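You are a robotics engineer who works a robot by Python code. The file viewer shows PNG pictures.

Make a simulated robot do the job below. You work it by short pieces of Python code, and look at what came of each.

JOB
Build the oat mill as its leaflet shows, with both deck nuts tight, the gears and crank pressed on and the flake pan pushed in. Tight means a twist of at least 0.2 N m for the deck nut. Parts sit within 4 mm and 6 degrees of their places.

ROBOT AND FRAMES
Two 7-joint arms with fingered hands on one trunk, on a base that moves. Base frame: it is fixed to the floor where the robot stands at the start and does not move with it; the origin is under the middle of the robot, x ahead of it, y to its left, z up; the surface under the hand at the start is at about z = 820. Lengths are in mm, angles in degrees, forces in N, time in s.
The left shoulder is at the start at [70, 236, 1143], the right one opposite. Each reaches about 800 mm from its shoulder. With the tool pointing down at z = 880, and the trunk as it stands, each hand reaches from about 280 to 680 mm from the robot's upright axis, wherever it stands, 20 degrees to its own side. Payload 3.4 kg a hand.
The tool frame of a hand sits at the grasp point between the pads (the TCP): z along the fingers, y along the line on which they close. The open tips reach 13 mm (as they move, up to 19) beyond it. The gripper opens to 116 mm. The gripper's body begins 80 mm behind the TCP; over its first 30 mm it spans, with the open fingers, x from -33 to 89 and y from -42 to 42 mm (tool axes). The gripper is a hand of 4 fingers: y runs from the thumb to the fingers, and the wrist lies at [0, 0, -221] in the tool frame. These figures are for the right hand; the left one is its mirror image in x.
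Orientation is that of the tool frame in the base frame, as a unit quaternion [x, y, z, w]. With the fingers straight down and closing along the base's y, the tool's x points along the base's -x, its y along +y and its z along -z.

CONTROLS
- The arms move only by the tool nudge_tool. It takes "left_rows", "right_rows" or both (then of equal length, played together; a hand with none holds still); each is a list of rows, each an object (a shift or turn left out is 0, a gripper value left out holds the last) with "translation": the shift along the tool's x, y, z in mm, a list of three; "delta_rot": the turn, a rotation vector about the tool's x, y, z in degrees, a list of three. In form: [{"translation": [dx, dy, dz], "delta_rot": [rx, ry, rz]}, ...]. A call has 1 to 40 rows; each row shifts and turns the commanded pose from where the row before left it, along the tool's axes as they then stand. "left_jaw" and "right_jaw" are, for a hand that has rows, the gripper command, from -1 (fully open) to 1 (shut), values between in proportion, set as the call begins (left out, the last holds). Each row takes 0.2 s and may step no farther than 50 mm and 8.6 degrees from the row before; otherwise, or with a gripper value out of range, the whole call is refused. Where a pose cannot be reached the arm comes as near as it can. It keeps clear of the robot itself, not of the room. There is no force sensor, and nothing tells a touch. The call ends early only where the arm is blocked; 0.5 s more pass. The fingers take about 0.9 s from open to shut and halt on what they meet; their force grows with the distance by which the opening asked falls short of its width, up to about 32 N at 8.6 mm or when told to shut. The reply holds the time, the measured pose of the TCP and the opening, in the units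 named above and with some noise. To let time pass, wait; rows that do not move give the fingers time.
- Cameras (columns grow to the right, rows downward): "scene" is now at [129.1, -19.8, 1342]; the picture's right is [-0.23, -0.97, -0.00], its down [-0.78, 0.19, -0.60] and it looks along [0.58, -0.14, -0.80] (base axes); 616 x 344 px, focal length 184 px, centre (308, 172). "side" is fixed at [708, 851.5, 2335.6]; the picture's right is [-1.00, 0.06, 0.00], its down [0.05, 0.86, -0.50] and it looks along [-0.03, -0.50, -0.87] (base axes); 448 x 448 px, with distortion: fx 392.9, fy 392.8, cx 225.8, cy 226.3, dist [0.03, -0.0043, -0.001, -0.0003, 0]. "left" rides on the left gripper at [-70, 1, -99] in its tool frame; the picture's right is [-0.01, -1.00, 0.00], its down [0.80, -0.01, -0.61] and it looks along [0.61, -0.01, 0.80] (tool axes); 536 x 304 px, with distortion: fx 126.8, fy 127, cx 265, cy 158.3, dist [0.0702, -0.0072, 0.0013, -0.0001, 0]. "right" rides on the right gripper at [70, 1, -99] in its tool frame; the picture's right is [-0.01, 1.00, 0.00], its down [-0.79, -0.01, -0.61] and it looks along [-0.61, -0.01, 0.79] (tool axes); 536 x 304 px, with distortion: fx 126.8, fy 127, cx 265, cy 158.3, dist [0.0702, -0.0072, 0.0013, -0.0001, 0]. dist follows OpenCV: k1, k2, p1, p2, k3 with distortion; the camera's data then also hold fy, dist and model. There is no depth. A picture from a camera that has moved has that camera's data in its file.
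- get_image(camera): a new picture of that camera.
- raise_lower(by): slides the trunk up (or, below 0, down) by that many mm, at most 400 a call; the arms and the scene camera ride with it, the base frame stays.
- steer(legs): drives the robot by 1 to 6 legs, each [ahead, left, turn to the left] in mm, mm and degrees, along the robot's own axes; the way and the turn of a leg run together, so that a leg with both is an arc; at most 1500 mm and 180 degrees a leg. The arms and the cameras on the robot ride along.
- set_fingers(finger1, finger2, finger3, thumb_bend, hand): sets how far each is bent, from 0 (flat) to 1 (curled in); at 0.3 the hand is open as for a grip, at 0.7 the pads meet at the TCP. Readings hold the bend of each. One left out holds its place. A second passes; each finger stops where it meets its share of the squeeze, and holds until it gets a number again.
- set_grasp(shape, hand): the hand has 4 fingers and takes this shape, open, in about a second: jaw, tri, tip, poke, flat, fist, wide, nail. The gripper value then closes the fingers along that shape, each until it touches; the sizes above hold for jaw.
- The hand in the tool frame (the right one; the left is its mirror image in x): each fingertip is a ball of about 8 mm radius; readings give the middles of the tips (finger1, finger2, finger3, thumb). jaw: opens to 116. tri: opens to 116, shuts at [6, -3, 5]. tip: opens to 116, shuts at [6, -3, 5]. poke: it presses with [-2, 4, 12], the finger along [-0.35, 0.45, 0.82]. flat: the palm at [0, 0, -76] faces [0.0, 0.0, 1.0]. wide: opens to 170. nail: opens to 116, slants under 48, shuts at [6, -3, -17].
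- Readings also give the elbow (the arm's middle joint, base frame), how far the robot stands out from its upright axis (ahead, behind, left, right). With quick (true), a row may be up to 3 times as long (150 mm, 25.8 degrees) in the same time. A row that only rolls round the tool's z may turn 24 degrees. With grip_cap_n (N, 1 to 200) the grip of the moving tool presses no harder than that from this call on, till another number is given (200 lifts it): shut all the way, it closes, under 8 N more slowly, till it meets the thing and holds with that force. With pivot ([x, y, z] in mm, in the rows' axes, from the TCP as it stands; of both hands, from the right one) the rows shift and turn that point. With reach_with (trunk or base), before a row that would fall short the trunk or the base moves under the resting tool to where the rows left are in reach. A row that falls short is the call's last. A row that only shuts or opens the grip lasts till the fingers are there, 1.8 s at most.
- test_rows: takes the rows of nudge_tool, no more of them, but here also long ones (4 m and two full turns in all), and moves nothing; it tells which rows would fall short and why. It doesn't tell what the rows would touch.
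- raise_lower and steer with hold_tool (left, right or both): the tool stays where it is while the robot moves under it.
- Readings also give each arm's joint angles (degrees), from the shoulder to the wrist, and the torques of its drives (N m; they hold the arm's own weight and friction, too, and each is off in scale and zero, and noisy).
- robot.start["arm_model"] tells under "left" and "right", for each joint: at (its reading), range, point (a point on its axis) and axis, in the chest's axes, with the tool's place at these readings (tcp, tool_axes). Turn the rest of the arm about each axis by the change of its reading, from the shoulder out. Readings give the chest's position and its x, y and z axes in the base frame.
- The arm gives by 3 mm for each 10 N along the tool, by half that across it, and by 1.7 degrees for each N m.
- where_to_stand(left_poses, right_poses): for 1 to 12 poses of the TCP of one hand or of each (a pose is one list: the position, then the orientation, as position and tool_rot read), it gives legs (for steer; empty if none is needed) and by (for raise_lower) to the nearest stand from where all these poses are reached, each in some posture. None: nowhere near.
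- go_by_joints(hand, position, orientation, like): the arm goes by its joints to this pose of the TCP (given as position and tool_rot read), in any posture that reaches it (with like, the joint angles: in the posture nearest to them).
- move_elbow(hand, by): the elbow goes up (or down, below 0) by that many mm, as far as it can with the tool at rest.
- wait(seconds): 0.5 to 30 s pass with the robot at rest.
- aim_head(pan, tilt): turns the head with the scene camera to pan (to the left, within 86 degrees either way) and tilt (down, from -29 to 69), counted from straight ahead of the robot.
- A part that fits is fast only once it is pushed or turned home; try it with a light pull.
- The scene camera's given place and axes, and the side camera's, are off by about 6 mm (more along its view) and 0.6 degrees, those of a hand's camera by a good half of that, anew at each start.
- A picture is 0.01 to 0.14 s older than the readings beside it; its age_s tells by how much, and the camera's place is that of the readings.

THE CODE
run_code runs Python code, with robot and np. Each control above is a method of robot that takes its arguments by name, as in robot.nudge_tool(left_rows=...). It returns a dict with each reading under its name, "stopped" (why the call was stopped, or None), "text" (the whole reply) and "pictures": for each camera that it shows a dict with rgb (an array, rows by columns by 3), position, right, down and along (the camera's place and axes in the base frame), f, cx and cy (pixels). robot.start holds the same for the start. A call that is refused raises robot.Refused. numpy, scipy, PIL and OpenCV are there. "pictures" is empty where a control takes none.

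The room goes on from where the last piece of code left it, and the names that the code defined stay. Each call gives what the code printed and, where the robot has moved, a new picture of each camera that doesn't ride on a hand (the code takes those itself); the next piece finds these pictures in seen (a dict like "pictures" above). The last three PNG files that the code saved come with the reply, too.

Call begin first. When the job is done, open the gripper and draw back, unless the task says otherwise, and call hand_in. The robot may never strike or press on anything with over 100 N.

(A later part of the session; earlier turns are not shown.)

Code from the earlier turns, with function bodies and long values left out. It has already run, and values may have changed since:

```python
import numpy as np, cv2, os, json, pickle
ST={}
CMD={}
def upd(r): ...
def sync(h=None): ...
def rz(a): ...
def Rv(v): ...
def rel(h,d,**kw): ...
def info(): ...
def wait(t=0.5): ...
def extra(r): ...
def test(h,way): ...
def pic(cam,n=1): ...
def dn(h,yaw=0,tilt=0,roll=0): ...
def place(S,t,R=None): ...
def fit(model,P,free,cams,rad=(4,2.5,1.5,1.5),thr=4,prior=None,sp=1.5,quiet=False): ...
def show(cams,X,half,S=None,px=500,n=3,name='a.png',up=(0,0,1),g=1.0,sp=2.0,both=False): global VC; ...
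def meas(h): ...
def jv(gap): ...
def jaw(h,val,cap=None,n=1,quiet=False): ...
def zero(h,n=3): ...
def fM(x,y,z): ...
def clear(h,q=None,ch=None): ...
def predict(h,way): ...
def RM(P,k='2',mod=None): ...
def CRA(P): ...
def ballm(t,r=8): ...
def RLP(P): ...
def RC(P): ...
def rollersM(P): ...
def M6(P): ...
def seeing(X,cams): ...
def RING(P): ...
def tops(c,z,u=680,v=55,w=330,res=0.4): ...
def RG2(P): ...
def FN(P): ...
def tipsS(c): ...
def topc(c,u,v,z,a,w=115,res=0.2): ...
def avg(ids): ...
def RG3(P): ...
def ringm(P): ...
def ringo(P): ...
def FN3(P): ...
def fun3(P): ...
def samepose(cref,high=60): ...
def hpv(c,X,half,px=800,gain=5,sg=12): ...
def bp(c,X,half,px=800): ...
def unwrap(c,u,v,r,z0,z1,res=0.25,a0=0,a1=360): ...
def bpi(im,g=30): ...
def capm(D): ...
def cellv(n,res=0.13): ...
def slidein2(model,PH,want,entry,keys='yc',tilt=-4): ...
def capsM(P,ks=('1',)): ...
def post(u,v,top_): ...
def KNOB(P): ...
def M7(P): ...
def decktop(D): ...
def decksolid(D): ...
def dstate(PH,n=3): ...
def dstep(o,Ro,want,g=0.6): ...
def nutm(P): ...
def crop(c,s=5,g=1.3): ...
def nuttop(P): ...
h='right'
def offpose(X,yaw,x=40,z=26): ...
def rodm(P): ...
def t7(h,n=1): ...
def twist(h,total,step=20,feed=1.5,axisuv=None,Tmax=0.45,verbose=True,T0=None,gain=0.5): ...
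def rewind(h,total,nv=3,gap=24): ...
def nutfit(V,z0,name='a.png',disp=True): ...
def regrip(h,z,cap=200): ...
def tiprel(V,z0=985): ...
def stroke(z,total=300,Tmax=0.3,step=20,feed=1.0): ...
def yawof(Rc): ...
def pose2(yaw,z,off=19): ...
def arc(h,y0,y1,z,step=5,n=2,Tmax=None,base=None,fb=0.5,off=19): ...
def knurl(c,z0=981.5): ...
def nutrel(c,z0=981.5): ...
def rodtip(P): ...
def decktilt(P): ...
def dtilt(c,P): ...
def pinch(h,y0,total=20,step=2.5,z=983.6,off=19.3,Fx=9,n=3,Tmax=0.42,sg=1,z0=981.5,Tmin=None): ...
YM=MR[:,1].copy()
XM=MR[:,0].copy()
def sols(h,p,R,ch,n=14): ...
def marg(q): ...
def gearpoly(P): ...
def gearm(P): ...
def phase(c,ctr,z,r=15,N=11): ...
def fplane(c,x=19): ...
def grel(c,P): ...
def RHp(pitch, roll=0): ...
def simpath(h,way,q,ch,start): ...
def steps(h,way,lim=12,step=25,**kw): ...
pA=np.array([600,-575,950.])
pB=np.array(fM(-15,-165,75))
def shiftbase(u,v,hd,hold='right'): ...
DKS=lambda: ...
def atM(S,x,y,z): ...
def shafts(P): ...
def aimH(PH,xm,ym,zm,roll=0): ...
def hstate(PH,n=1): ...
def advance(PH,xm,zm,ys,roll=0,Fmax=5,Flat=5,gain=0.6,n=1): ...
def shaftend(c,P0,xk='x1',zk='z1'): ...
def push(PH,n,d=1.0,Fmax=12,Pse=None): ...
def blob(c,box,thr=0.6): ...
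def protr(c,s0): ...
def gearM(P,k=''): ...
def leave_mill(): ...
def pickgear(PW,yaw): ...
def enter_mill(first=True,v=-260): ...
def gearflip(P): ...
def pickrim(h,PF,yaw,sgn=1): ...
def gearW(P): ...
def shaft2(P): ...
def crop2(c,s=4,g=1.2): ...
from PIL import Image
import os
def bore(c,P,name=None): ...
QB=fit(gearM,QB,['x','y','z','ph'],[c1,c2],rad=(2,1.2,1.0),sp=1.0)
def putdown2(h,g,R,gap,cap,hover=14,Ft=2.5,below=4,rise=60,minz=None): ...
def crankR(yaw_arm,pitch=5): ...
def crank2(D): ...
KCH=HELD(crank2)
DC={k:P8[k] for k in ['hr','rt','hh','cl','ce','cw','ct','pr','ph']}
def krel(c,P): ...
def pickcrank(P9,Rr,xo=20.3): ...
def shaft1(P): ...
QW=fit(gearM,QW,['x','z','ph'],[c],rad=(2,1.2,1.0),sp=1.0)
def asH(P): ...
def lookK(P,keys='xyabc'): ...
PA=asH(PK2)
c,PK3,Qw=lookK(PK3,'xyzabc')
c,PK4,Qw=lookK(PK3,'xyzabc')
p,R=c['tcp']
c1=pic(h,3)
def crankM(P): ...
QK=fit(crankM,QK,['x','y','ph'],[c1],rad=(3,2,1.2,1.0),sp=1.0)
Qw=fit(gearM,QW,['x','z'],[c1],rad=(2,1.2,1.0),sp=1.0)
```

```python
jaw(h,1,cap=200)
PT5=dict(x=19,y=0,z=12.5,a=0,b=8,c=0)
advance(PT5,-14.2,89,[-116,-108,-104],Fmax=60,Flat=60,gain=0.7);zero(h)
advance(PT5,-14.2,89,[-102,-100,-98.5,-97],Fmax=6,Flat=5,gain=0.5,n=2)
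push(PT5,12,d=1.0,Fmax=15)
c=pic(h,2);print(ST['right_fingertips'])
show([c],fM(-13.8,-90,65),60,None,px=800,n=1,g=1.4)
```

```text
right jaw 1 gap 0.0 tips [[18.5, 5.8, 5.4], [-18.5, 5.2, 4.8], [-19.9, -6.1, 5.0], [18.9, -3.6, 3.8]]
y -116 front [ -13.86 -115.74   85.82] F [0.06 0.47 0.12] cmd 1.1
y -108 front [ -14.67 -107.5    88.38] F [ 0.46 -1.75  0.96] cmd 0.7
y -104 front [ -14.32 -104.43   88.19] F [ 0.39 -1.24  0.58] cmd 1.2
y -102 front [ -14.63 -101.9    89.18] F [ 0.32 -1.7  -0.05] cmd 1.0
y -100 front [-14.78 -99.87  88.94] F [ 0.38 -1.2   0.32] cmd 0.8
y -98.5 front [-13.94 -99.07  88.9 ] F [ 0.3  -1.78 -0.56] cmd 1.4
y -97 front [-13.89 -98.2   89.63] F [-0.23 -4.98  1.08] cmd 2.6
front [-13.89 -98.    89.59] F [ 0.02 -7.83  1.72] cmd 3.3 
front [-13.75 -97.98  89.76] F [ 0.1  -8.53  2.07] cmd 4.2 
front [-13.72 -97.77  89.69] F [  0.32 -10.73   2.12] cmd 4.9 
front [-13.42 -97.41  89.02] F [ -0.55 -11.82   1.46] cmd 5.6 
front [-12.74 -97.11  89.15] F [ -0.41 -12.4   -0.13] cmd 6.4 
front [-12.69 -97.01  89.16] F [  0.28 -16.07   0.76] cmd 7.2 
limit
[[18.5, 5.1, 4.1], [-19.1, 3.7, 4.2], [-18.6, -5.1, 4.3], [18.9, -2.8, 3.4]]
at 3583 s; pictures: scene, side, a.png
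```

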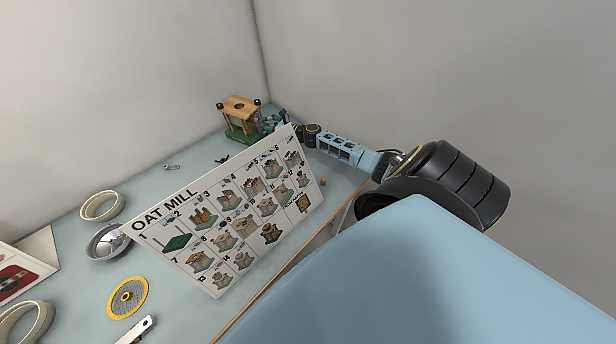

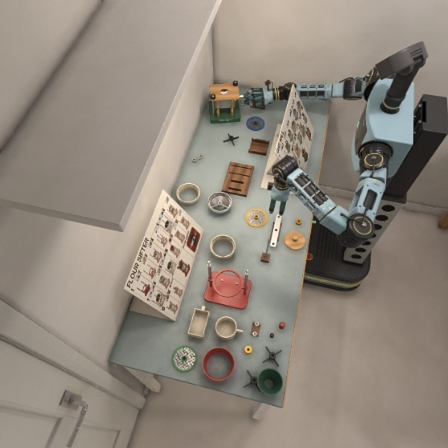

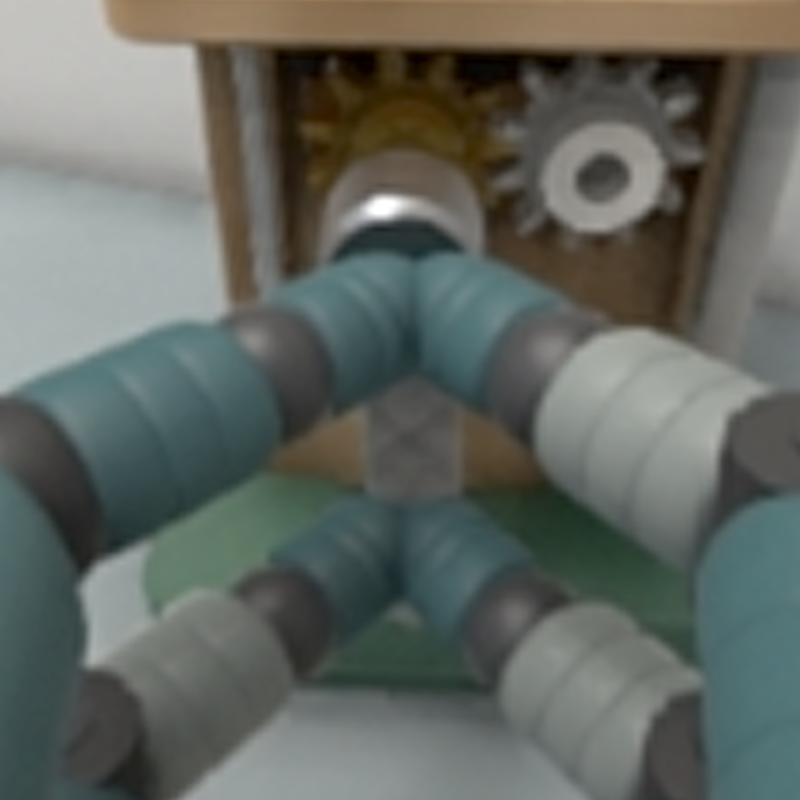

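```python
rel(h,-YM*12,step=5,tol=20)
def twoview(tag):
    steps(h,[(np.array(fM(-10,-135,66)),RHp(82))],lim=8,step=10)
    steps(h,[(np.array(fM(22,-128,72)),RHp(84,50))],lim=8,step=10);c1=pic(h,4)
    steps(h,[(np.array(fM(-10,-135,66)),RHp(82))],lim=8,step=12)
    steps(h,[(np.array(fM(-22,-128,66)),RHp(82,-35))],lim=8,step=10);c2=pic(h,4)
    steps(h,[(np.array(fM(-14,-132,66)),RHp(82))],lim=8,step=12)
    return [c1,c2]
jaw(h,jv(50))
cs=twoview('a')
QK=fit(crankM,QK,['x','y','z','ph'],cs,rad=(3,2,1.2,1.0),sp=1.0)
QW=fit(gearM,QW,['x','y','z','ph'],cs,rad=(2,1.2,1.0),sp=1.0)
QB=fit(gearM,QB,['x','y','z','ph'],cs,rad=(2,1.2,1.0),sp=1.0)
show(cs,fM(-8,-80,68),60,crankM(QK)+gearM(QW)+gearM(QB),px=750,n=2,both=True,g=1.4)
```

```text
right jaw 0.14 gap 49.7 tips [[19.2, 33.7, 4.0], [-18.8, 33.5, 5.3], [-18.9, -32.9, 5.2], [18.8, -32.9, 3.8]]
[4.9, 41.7, -12.1, 80.6, 138.7, -16.1, -8.8] {'up': 202, 'el': 187, 'fore': 62, 'hand': 76, 'cam': 132, 'wall': 59} el [ 170. -594. 1020.]
[9.4, 38.9, -8.9, 71.4, 140.1, -24.2, 37.0] {'up': 184, 'el': 168, 'fore': 82, 'hand': 110, 'cam': 213, 'wall': 42} el [ 183. -587. 1020.]
[4.3, 34.8, -4.3, 79.9, 119.6, -20.9, 2.6] {'up': 187, 'el': 171, 'fore': 58, 'hand': 78, 'cam': 134, 'wall': 71} el [ 167. -576. 1002.]
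[3.2, 30.2, -1.2, 82.2, 109.3, -21.7, -26.4] {'up': 179, 'el': 163, 'fore': 42, 'hand': 64, 'cam': 108, 'wall': 88} el [ 165. -554.  995.]
[4.2, 34.9, -5.1, 80.4, 120.3, -20.1, 2.7] {'up': 187, 'el': 172, 'fore': 53, 'hand': 72, 'cam': 131, 'wall': 78} el [ 165. -576. 1006.]
fit x=-14.0(0.2) y=-80.3(0.3) z=88.8(0.3) ph=1.7(0.4) n 407 med 0.2
fit x=16.6(0.2) y=-47.4(0.4) z=88.9(0.2) ph=3.0(0.8) n 626 med 0.14
fit x=-14.3(0.3) y=-46.4(0.8) z=88.9(0.3) ph=2.9(0.9) n 407 med 0.16
at 3593 s; pictures: scene, side, a.png
```

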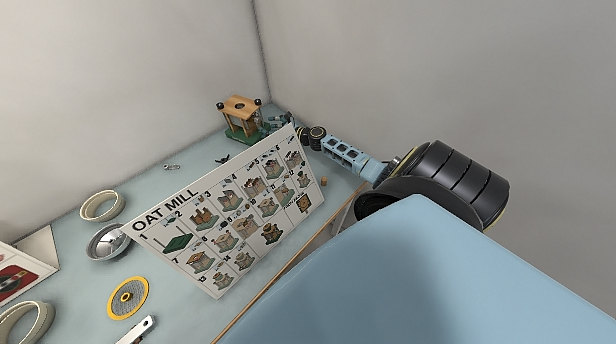

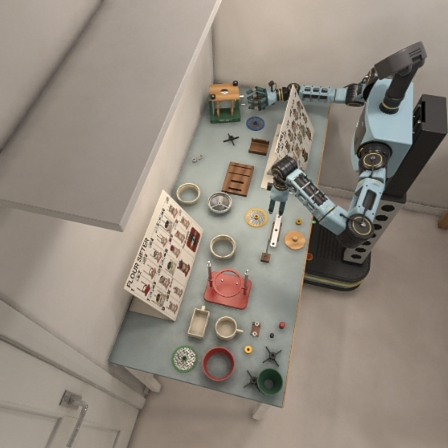

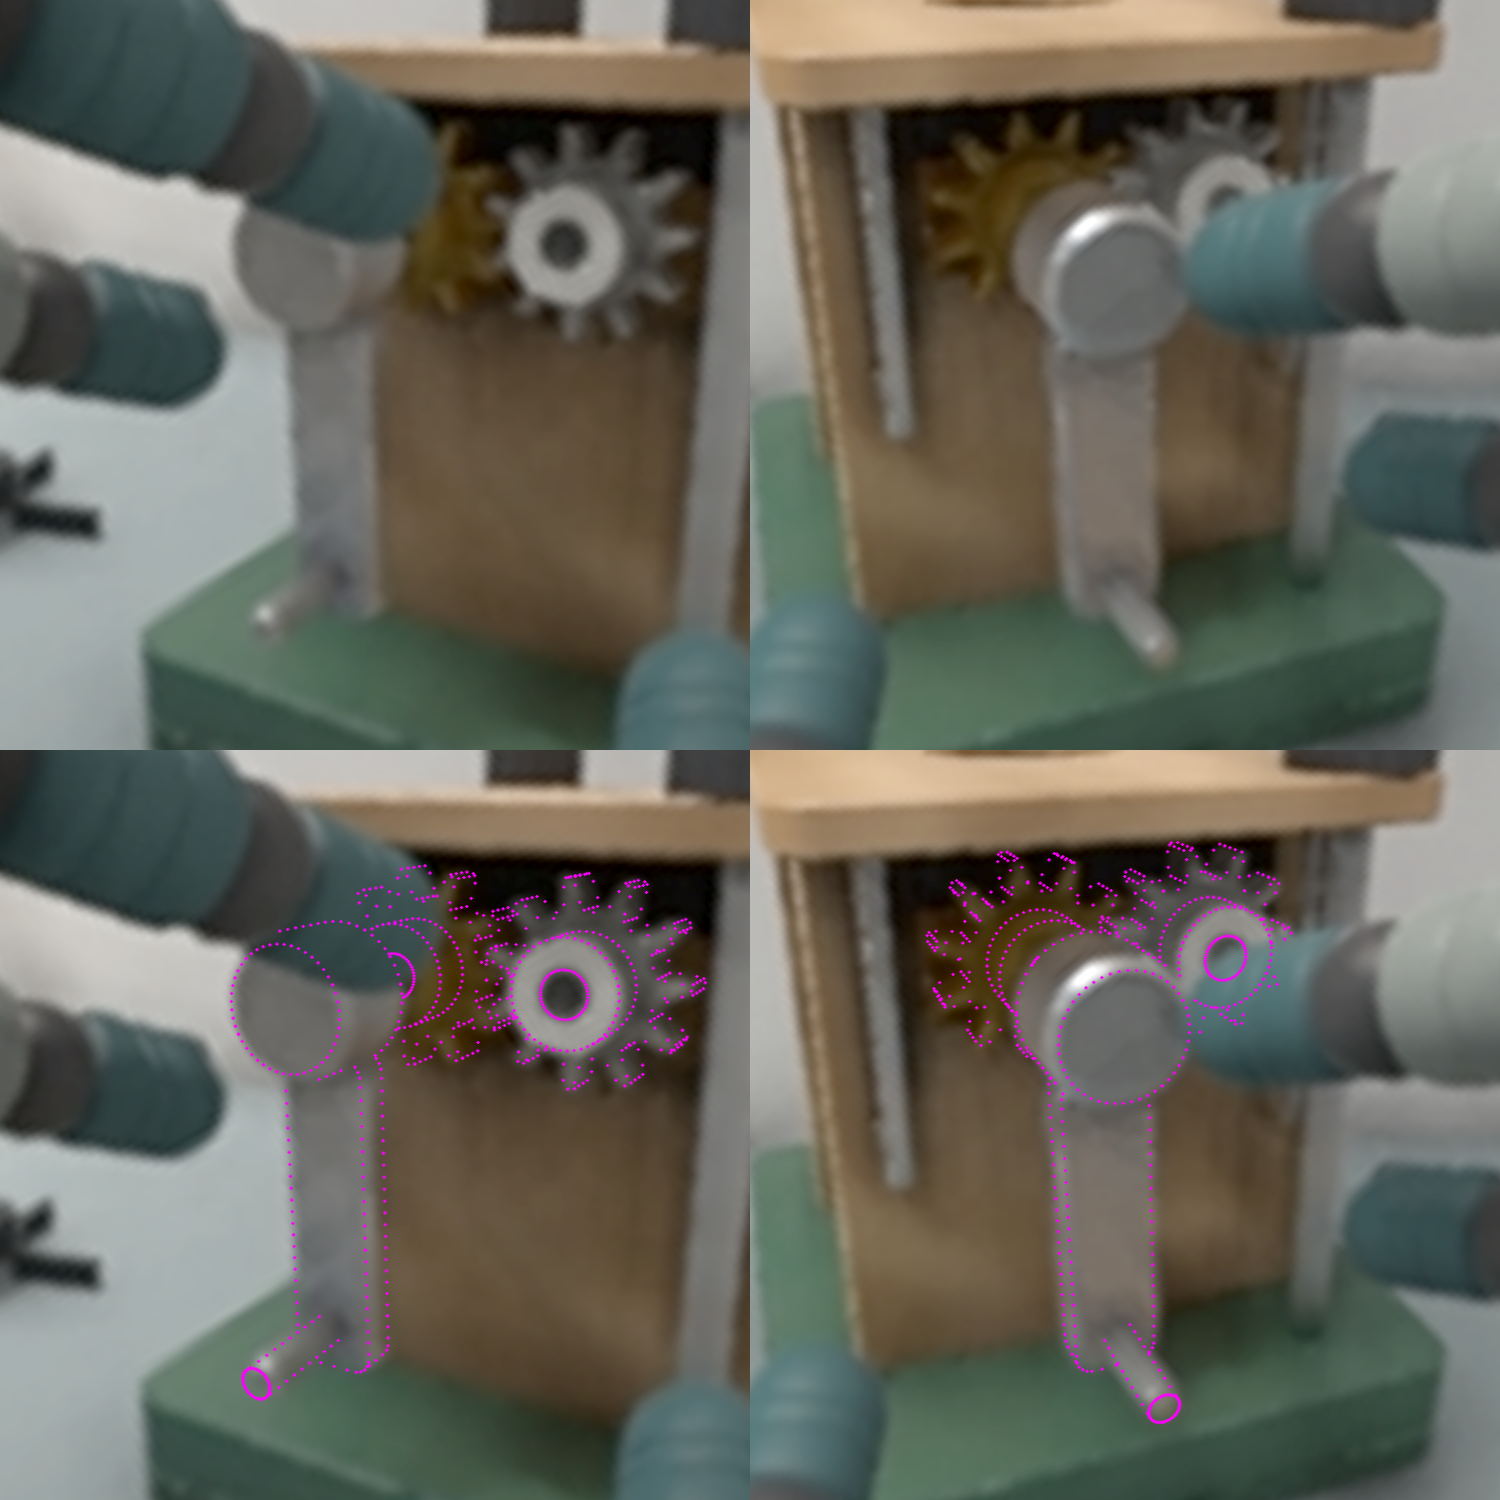

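```python
PB_=dict(x=19,y=0,z=4.4,a=0,b=11,c=0)
jaw(h,jv(30))
advance(PB_,-14.0,88.9,[-115,-104,-96,-91,-88.5,-88],Fmax=60,Flat=60,gain=0.7);zero(h)
jaw(h,1,cap=4,n=3);wait(0.5);print(ST['right_fingertips'])
ims=[]
def snap():
    c=pic(h,2);show([c],fM(-8,-85,85),40,None,px=450,n=1,g=1.4,name='t.png');ims.append(np.array(Image.open('t.png').convert('RGB')));os.remove('t.png')
snap()
for i in range(8):
    rel(h,-YM*1.5,step=3,tol=20);X,F=hstate(PB_,2);print('ball',X,'F',F,[t[1] for t in ST['right_fingertips']])
    if i in(2,5,7): snap()
jaw(h,jv(50),cap=4,n=3);rel(h,-YM*25,step=8)
cs=twoview('b')
QK1=fit(crankM,QK,['x','y','z','ph'],cs,rad=(4,3,2,1.2,1.0),sp=1.0)
QW1=fit(gearM,QW,['x','y','z','ph'],cs,rad=(2,1.2,1.0),sp=1.0)
QB1=fit(gearM,QB,['x','y','z','ph'],cs,rad=(2,1.2,1.0),sp=1.0)
Image.fromarray(np.hstack(ims)).save('b.png')
show(cs,fM(-8,-80,68),60,crankM(QK1)+gearM(QW1)+gearM(QB1),px=750,n=2,g=1.4)
```

```text
right jaw 0.48 gap 29.3 tips [[19.2, 22.2, 3.7], [-18.7, 22.0, 5.0], [-19.0, -22.8, 4.0], [19.4, -22.6, 4.4]]
y -115 front [ -12.75 -116.53   86.48] F [ 0.07 -1.35 -0.06] cmd -0.6
y -104 front [ -14.24 -103.75   90.06] F [-0.38 -2.73 -0.02] cmd -1.1
y -96 front [-13.65 -98.03  88.17] F [-0.86 -4.29  0.95] cmd 0.8
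y -91 front [-13.08 -89.6   89.33] F [-1.26 -6.51  1.58] cmd -0.7
y -88.5 front [-14.88 -88.41  88.62] F [-1.1  -4.68  0.65] cmd -0.8
y -88 front [-14.89 -88.26  88.67] F [-1.21 -4.36  0.69] cmd -0.5
right jaw 1 gap 10.8 tips [[19.5, 16.6, 5.0], [-19.0, 6.9, 4.8], [-19.1, -7.8, 5.2], [18.2, -18.4, 4.3]]
[[18.7, 15.8, 4.1], [-18.7, 6.2, 5.5], [-19.1, -7.8, 5.2], [19.3, -17.8, 4.5]]
ball [-13.55 -88.34  88.54] F [ 0.51  0.57 -0.41] [15.8, 6.2, -7.8, -17.8]
ball [-14.18 -91.2   89.14] F [ 0.37  0.98 -0.61] [15.8, 6.2, -7.8, -17.8]
ball [-13.47 -91.6   88.48] F [ 0.44  3.27 -1.24] [15.8, 6.2, -7.8, -17.8]
ball [-13.43 -91.83  88.43] F [ 0.53  5.95 -1.74] [15.8, 6.2, -7.8, -17.8]
ball [-14.07 -93.53  88.23] F [0.72 5.4  1.7 ] [15.8, 6.2, -7.8, -17.8]
ball [-14.03 -93.78  88.23] F [ 1.29  9.2  -0.56] [17.4, 6.2, -7.8, -17.8]
ball [-14.54 -95.63  88.06] F [-0.08  2.64  0.07] [15.6, 5.4, -7.1, -17.8]
ball [-13.1  -98.55  86.91] F [ 0.25  6.59 -1.69] [15.6, 5.4, -7.1, -17.8]
right jaw 0.14 gap 50.1 tips [[19.2, 32.0, 5.6], [-18.3, 32.5, 4.9], [-19.0, -32.9, 5.0], [18.4, -32.7, 4.9]]
[3.9, 34.4, -3.4, 80.2, 119.1, -21.5, 2.8] {'up': 186, 'el': 170, 'fore': 57, 'hand': 77, 'cam': 132, 'wall': 72} el [ 168. -570. 1002.]
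[9.6, 38.1, -7.7, 71.3, 136.7, -24.7, 39.6] {'up': 180, 'el': 164, 'fore': 80, 'hand': 109, 'cam': 213, 'wall': 43} el [ 188. -584. 1018.]
[3.6, 34.7, -3.9, 80.2, 120.2, -20.9, 1.9] {'up': 188, 'el': 173, 'fore': 58, 'hand': 76, 'cam': 132, 'wall': 72} el [ 165. -572. 1003.]
[4.4, 29.4, -0.5, 80.5, 109.0, -23.5, -27.1] {'up': 173, 'el': 158, 'fore': 43, 'hand': 68, 'cam': 111, 'wall': 85} el [ 168. -557.  994.]
[3.7, 34.7, -4.5, 80.6, 120.2, -20.2, 2.5] {'up': 188, 'el': 172, 'fore': 54, 'hand': 73, 'cam': 131, 'wall': 76} el [ 166. -573. 1003.]
fit x=-13.8(0.3) y=-84.1(0.3) z=88.9(0.3) ph=-0.6(0.4) n 424 med 0.23
fit x=16.3(0.2) y=-47.3(0.4) z=88.8(0.2) ph=5.3(0.7) n 621 med 0.15
fit x=-14.1(0.3) y=-49.2(1.1) z=89.3(0.3) ph=2.7(1.1) n 390 med 0.2
at 3622 s; pictures: scene, side, b.png, a.png
```

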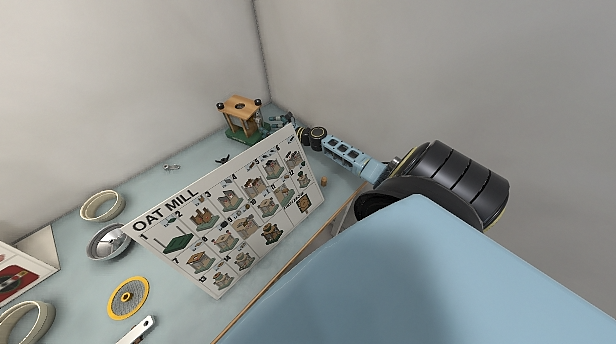

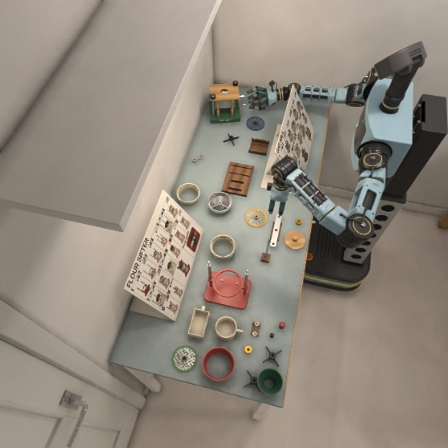

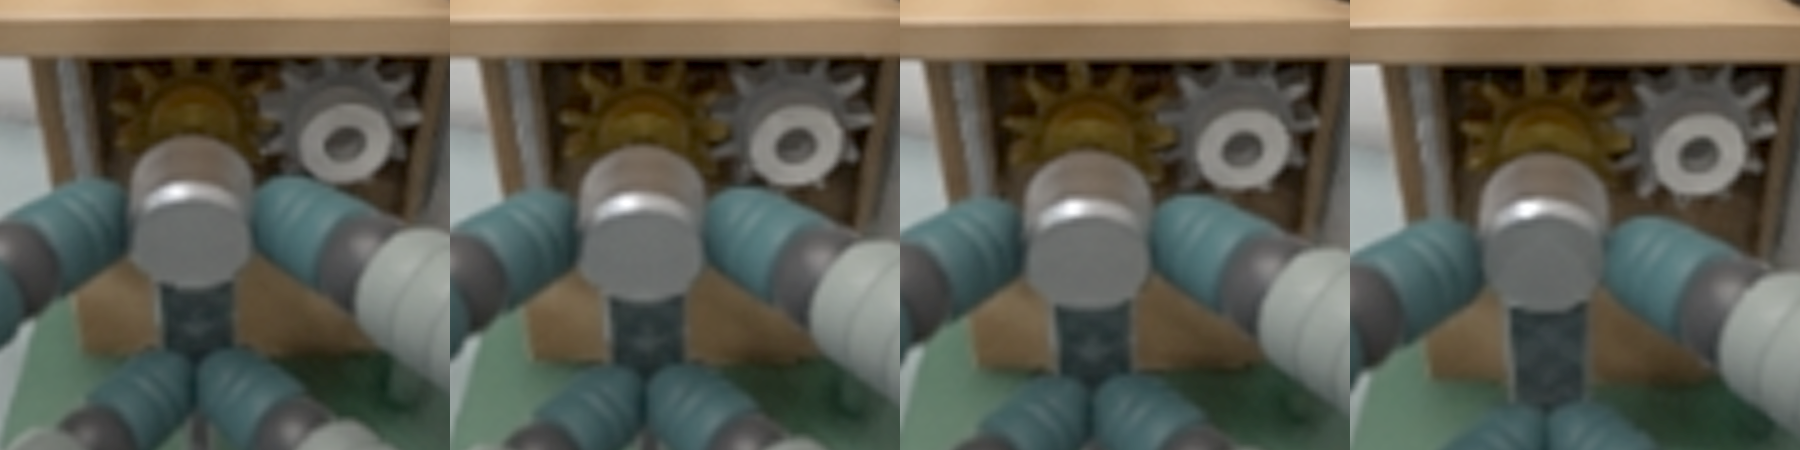

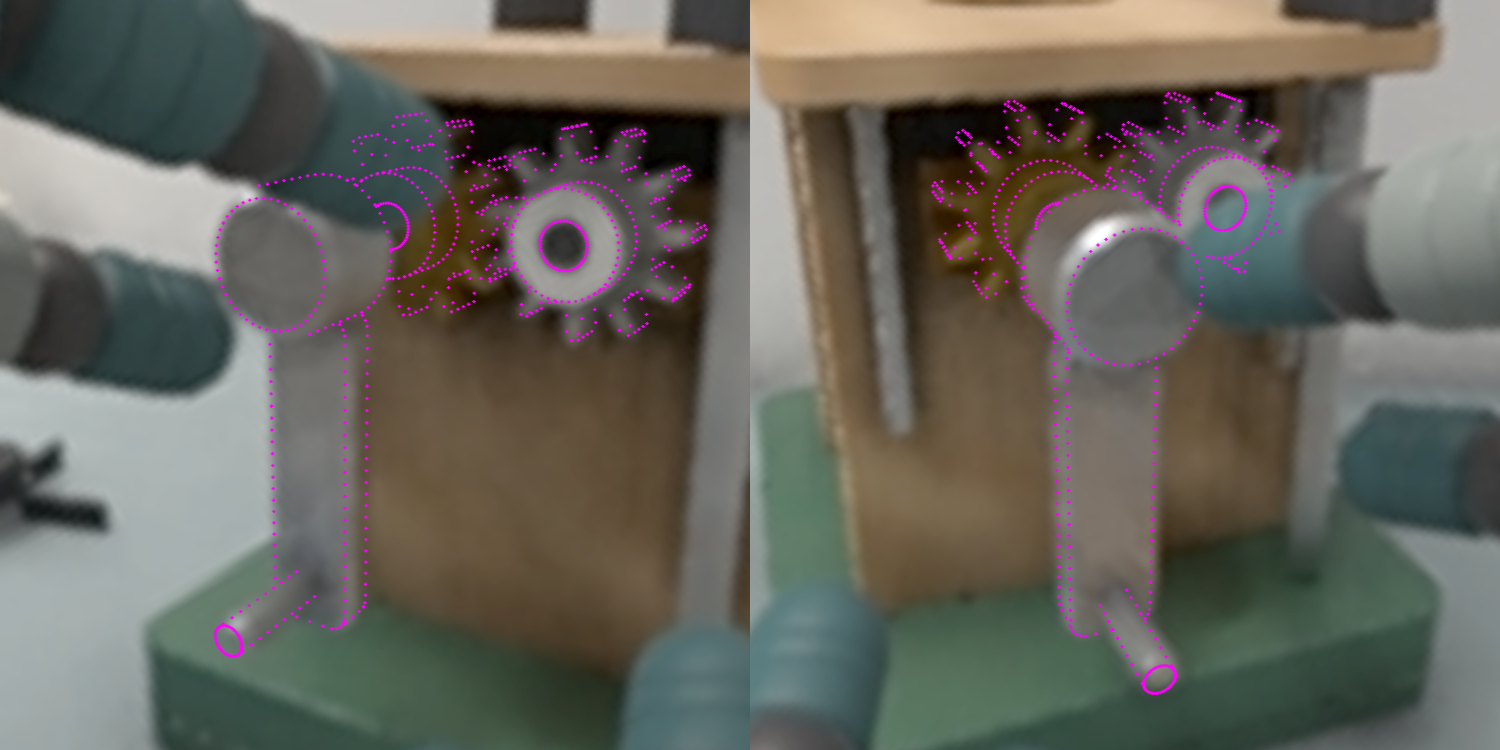

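```python
jaw(h,1,cap=200)
advance(PT5,-14.0,89,[-116,-110,-107],Fmax=60,Flat=60,gain=0.7);zero(h)
advance(PT5,-14.0,89,[-105,-103,-101,-99.5,-98],Fmax=7,Flat=5,gain=0.5,n=2)
push(PT5,12,d=1.0,Fmax=13)
rel(h,-YM*12,step=5,tol=20);rel(h,-YM*14,step=8,tol=20)
jaw(h,jv(50))
cs=twoview('c')
QK=fit(crankM,QK,['x','y','z','ph'],cs,rad=(3,2,1.2,1.0),sp=1.0)
QW=fit(gearM,QW,['x','y','z','ph'],cs,rad=(2,1.2,1.0),sp=1.0)
QB=fit(gearM,QB,['x','y','z','ph'],cs,rad=(2,1.2,1.0),sp=1.0)
show(cs,fM(-8,-80,68),60,crankM(QK)+gearM(QW)+gearM(QB),px=750,n=2,g=1.4)
```

```text
right jaw 1 gap 0.0 tips [[18.4, 5.8, 4.9], [-19.6, 5.3, 4.9], [-19.9, -4.0, 4.8], [18.6, -4.0, 3.4]]
y -116 front [ -12.84 -115.53   87.96] F [ 1.51  3.16 -0.91] cmd 0.9
y -110 front [ -13.29 -109.9    89.77] F [ 1.28  2.55 -0.54] cmd 0.9
y -107 front [ -13.39 -108.07   88.57] F [ 1.24  1.2  -0.08] cmd 1.9
y -105 front [ -13.58 -104.16   88.49] F [-0.26 -0.4   0.27] cmd 1.0
y -103 front [ -13.49 -104.07   88.58] F [ 0.07  0.21 -0.06] cmd 2.2
y -101 front [ -14.47 -101.28   88.84] F [ 0.18 -1.99  0.68] cmd 2.2
y -99.5 front [-14.69 -99.08  89.47] F [-0.21 -2.52 -0.1 ] cmd 1.7
y -98 front [-14.66 -99.    89.56] F [-0.27 -2.24 -0.61] cmd 2.5
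front [-13.77 -97.89  89.55] F [-0.97 -4.06 -0.77] cmd 2.5 
front [-13.75 -97.95  89.27] F [-0.23 -8.41  0.61] cmd 3.5 
front [-13.62 -97.77  89.21] F [ -0.17 -11.15   0.54] cmd 4.1 
front [-13.73 -97.03  89.39] F [  0.08 -12.37   0.03] cmd 4.5 
front [-13.37 -96.78  89.36] F [ -0.94 -13.22  -0.1 ] cmd 5.6 
limit
right jaw 0.14 gap 49.6 tips [[18.5, 32.6, 4.6], [-18.8, 33.3, 3.4], [-18.7, -32.5, 5.2], [18.4, -33.0, 4.6]]
[3.3, 34.2, -3.3, 80.5, 119.4, -21.3, 2.5] {'up': 188, 'el': 172, 'fore': 57, 'hand': 75, 'cam': 131, 'wall': 73} el [ 167. -573. 1002.]
[9.3, 37.6, -7.2, 71.4, 136.2, -24.8, 39.3] {'up': 180, 'el': 165, 'fore': 79, 'hand': 109, 'cam': 212, 'wall': 43} el [ 185. -585. 1017.]
[3.4, 34.3, -3.2, 80.5, 118.8, -21.2, 2.9] {'up': 188, 'el': 172, 'fore': 58, 'hand': 76, 'cam': 131, 'wall': 72} el [ 164. -571. 1004.]
[3.4, 30.1, -1.0, 81.5, 109.9, -22.4, -27.3] {'up': 178, 'el': 163, 'fore': 42, 'hand': 64, 'cam': 109, 'wall': 87} el [ 163. -556.  994.]
[4.0, 34.0, -3.9, 80.4, 118.0, -21.2, 4.2] {'up': 185, 'el': 170, 'fore': 53, 'hand': 73, 'cam': 131, 'wall': 77} el [ 170. -570. 1002.]
fit x=-12.9(0.2) y=-79.3(0.3) z=88.6(0.2) ph=0.5(0.4) n 417 med 0.2
fit x=17.0(0.2) y=-46.5(0.4) z=88.6(0.2) ph=4.2(0.8) n 659 med 0.16
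fit x=-14.1(0.3) y=-45.6(1.0) z=89.3(0.3) ph=3.5(1.0) n 380 med 0.18
at 3649 s; pictures: scene, side, a.png
```

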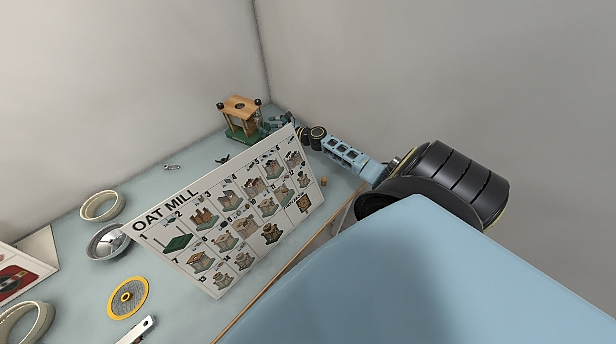

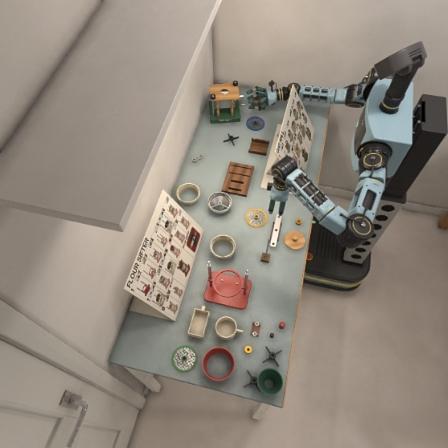

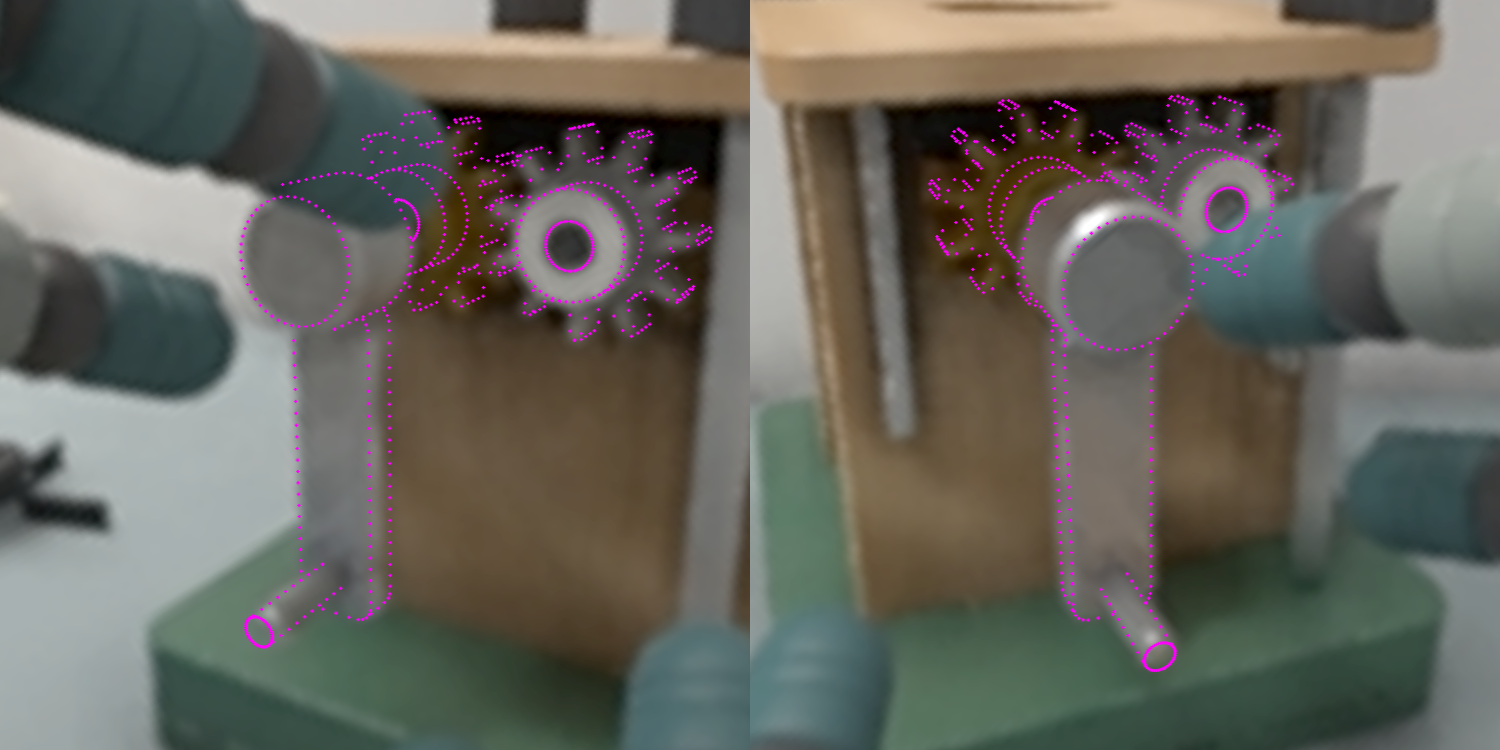

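```python
steps(h,[(np.array(fM(-15,-150,72)),RHp(84)),(pB,RHp(85))],lim=8,step=15,jaw=jv(30))
shiftbase(35,-131,0)
steps(h,[(pA+(pB-pA)*t,RHp(40+45*t)) for t in (0.75,0.5,0.25,0.0)],lim=8)
r=upd(robot.raise_lower(by=float(1365-ST['chest position'][2]),hold_tool='right'));print(extra(r));wait();sync()
steps(h,[(np.array([520,-590,950.]),RHp(0))],lim=8,step=30)
info()
for yw in (-200,-230,-245):
    way=[(np.array([480,-600,960.]),dn(h,(yw-161)/2)),(np.array([400,-590,940.]),dn(h,yw)),(np.array([378,-552,856.]),dn(h,yw))]
    test(h,way);predict(h,way)
c=pic(h,2);Image.fromarray(c['rgb'].astype(np.uint8)).resize((1608,912),Image.BICUBIC).save('a.png')
```

```text
[-0.5, 32.7, 0.7, 84.1, 119.2, -22.6, 1.1] {'up': 197, 'el': 181, 'fore': 57, 'hand': 69, 'cam': 116, 'wall': 73} el [ 152. -565.  995.]
[-4.3, 31.2, 4.5, 86.5, 120.6, -24.4, -0.9] {'up': 208, 'el': 192, 'fore': 62, 'hand': 69, 'cam': 107, 'wall': 68} el [ 134. -564.  992.]
 None
base [  37.02 -131.43   -0.1 ] [2.6, 32.9, 6.8, 74.8, 123.8, -32.6, -4.4] {'up': 195, 'el': 180, 'fore': 56, 'hand': 71, 'cam': 107, 'wall': 66} el [ 145. -523. 1004.]
[-1.2, 50.9, -4.1, 84.5, 116.2, -21.5, 20.6] {'up': 244, 'el': 228, 'fore': 73, 'hand': 67, 'cam': 103, 'wall': 62} el [ 130. -582. 1053.]
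[3.9, 68.2, -18.0, 88.6, 108.6, -18.7, 44.6] {'up': 278, 'el': 263, 'fore': 82, 'hand': 70, 'cam': 107, 'wall': 34} el [ 140. -623. 1118.]
[15.0, 75.7, -28.9, 90.9, 93.9, -27.5, 67.0] {'up': 287, 'el': 275, 'fore': 83, 'hand': 68, 'cam': 113, 'wall': 23} el [ 152. -629. 1155.]
[23.4, 75.3, -31.0, 90.3, 86.2, -44.3, 74.5] {'up': 281, 'el': 267, 'fore': 84, 'hand': 68, 'cam': 122, 'wall': 24} el [ 162. -635. 1158.]

[39.2, 57.6, -48.8, 69.7, 68.1, -77.6, 76.2] {'up': 257, 'el': 241, 'fore': 92, 'hand': 61, 'cam': 123, 'wall': 65} el [ 224. -589. 1252.]
base [  37.02 -131.43   -0.1 ] chest z 1365.6 travel [-872.0, 68.0] t 3662.3
left [ 413.09  228.68 1213.4 ] z [-0.004, -0.001, -1.0] x [1.0, -0.005, -0.004] elbow [ 149.6   373.65 1366.9 ] q [71.1, 86.7, -57.4, 120.7, 96.2, -102.4, -56.0] gap 45.7 jaw
right [ 521.83 -591.91  952.61] z [0.001, -0.002, -1.0] x [0.947, 0.322, -0.0] elbow [ 224.02 -589.1  1251.8 ] q [39.2, 57.6, -48.8, 69.7, 68.1, -77.6, 76.2] gap 29.7 jaw
every row is in reach
predict True [ 12.  71. -51.  94.  64. -55. 133.] {'up': 278, 'el': 262, 'fore': 53, 'hand': 13, 'cam': 75, 'wall': 17}
every row is in reach
predict True [ 10.  71. -49.  94.  64. -55. 162.] {'up': 266, 'el': 250, 'fore': 53, 'hand': 13, 'cam': 99, 'wall': 17}
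every row is in reach
predict True [ -8.  59. -21.  94.  55. -66. 170.] {'up': 263, 'el': 248, 'fore': 53, 'hand': 14, 'cam': 107, 'wall': 19}
at 3662 s; pictures: scene, side, a.png
```

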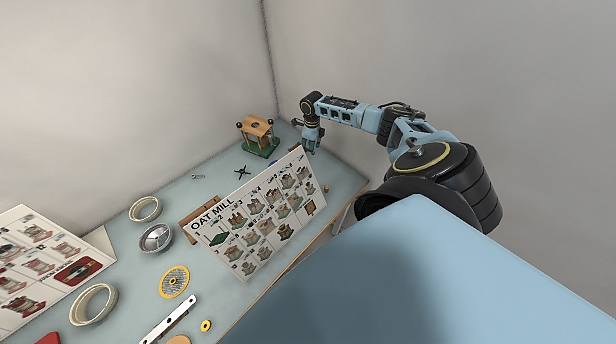

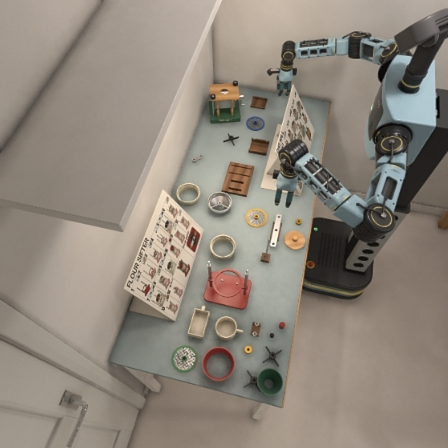

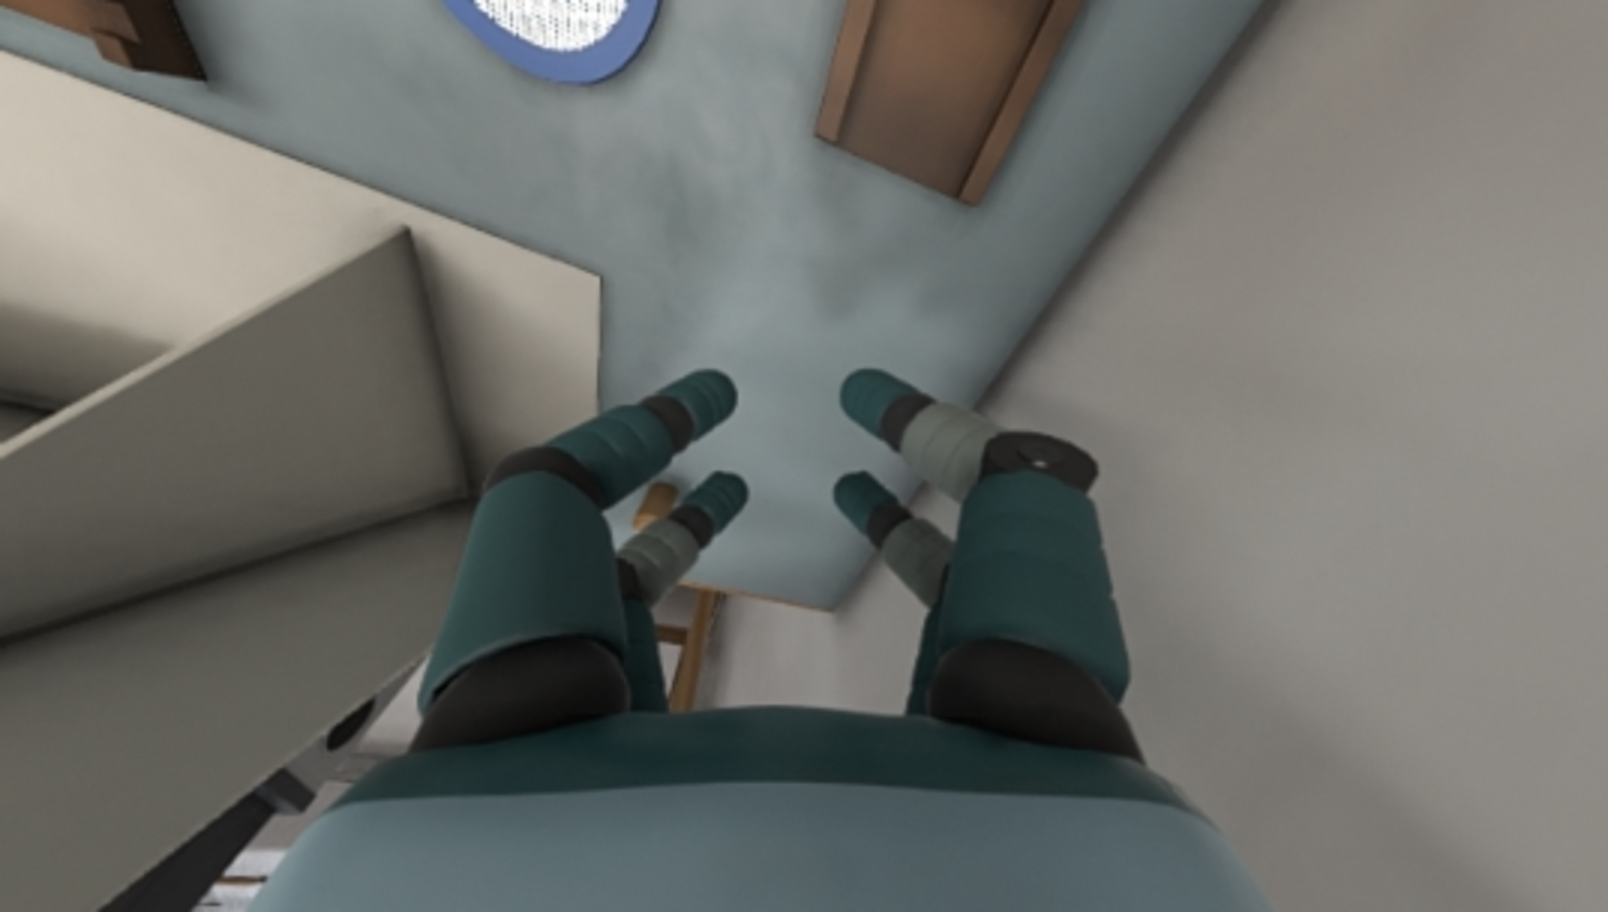

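```python
shiftbase(20,-90,5)
steps(h,[(np.array([470,-605,950.]),dn(h,-190)),(np.array([415,-595,915.]),dn(h,-222))],lim=10,step=20,jaw=jv(60))
g1=pic(h,4)
steps(h,[(np.array([400,-600,960.]),dn(h,-150)),(np.array([380,-605,960.]),dn(h,-40)),(np.array([365,-600,940.]),dn(h,30)),(np.array([360,-590,915.]),dn(h,60))],lim=10,step=20)
g2=pic(h,4)
show([g1,g2],(378,-533,840),60,None,px=700,n=2,g=1.3)
Image.fromarray(g2['rgb'].astype(np.uint8)).resize((1608,912),Image.BICUBIC).save('b.png')
```

```text
None
base [ 16.21 -93.28   5.3 ] [36.7, 61.9, -45.2, 60.3, 72.6, -75.1, 67.5] {'up': 244, 'el': 229, 'fore': 87, 'hand': 59, 'cam': 123, 'wall': 86} el [ 231. -547. 1258.]
[22.2, 73.9, -41.5, 73.8, 80.1, -68.0, 99.5] {'up': 302, 'el': 287, 'fore': 93, 'hand': 63, 'cam': 126, 'wall': 70} el [ 187. -574. 1284.]
[9.8, 81.2, -43.3, 83.5, 83.8, -56.2, 136.4] {'up': 336, 'el': 321, 'fore': 81, 'hand': 53, 'cam': 134, 'wall': 69} el [ 162. -585. 1309.]
[7.1, 92.9, -43.9, 91.9, 92.3, -53.1, 65.0] {'up': 375, 'el': 362, 'fore': 115, 'hand': 68, 'cam': 51, 'wall': 61} el [ 156. -592. 1360.]
[6.3, 97.6, -47.8, 95.0, 95.5, -48.5, -45.5] {'up': 388, 'el': 378, 'fore': 128, 'hand': 80, 'cam': 113, 'wall': 61} el [ 150. -594. 1381.]
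[5.2, 96.8, -50.9, 96.0, 93.4, -44.1, -113.9] {'up': 385, 'el': 375, 'fore': 123, 'hand': 77, 'cam': 173, 'wall': 61} el [ 150. -595. 1376.]
[4.2, 93.0, -51.2, 95.5, 88.2, -43.1, -139.8] {'up': 375, 'el': 362, 'fore': 109, 'hand': 63, 'cam': 167, 'wall': 61} el [ 153. -594. 1354.]
at 3677 s; pictures: scene, side, a.png, b.png
```

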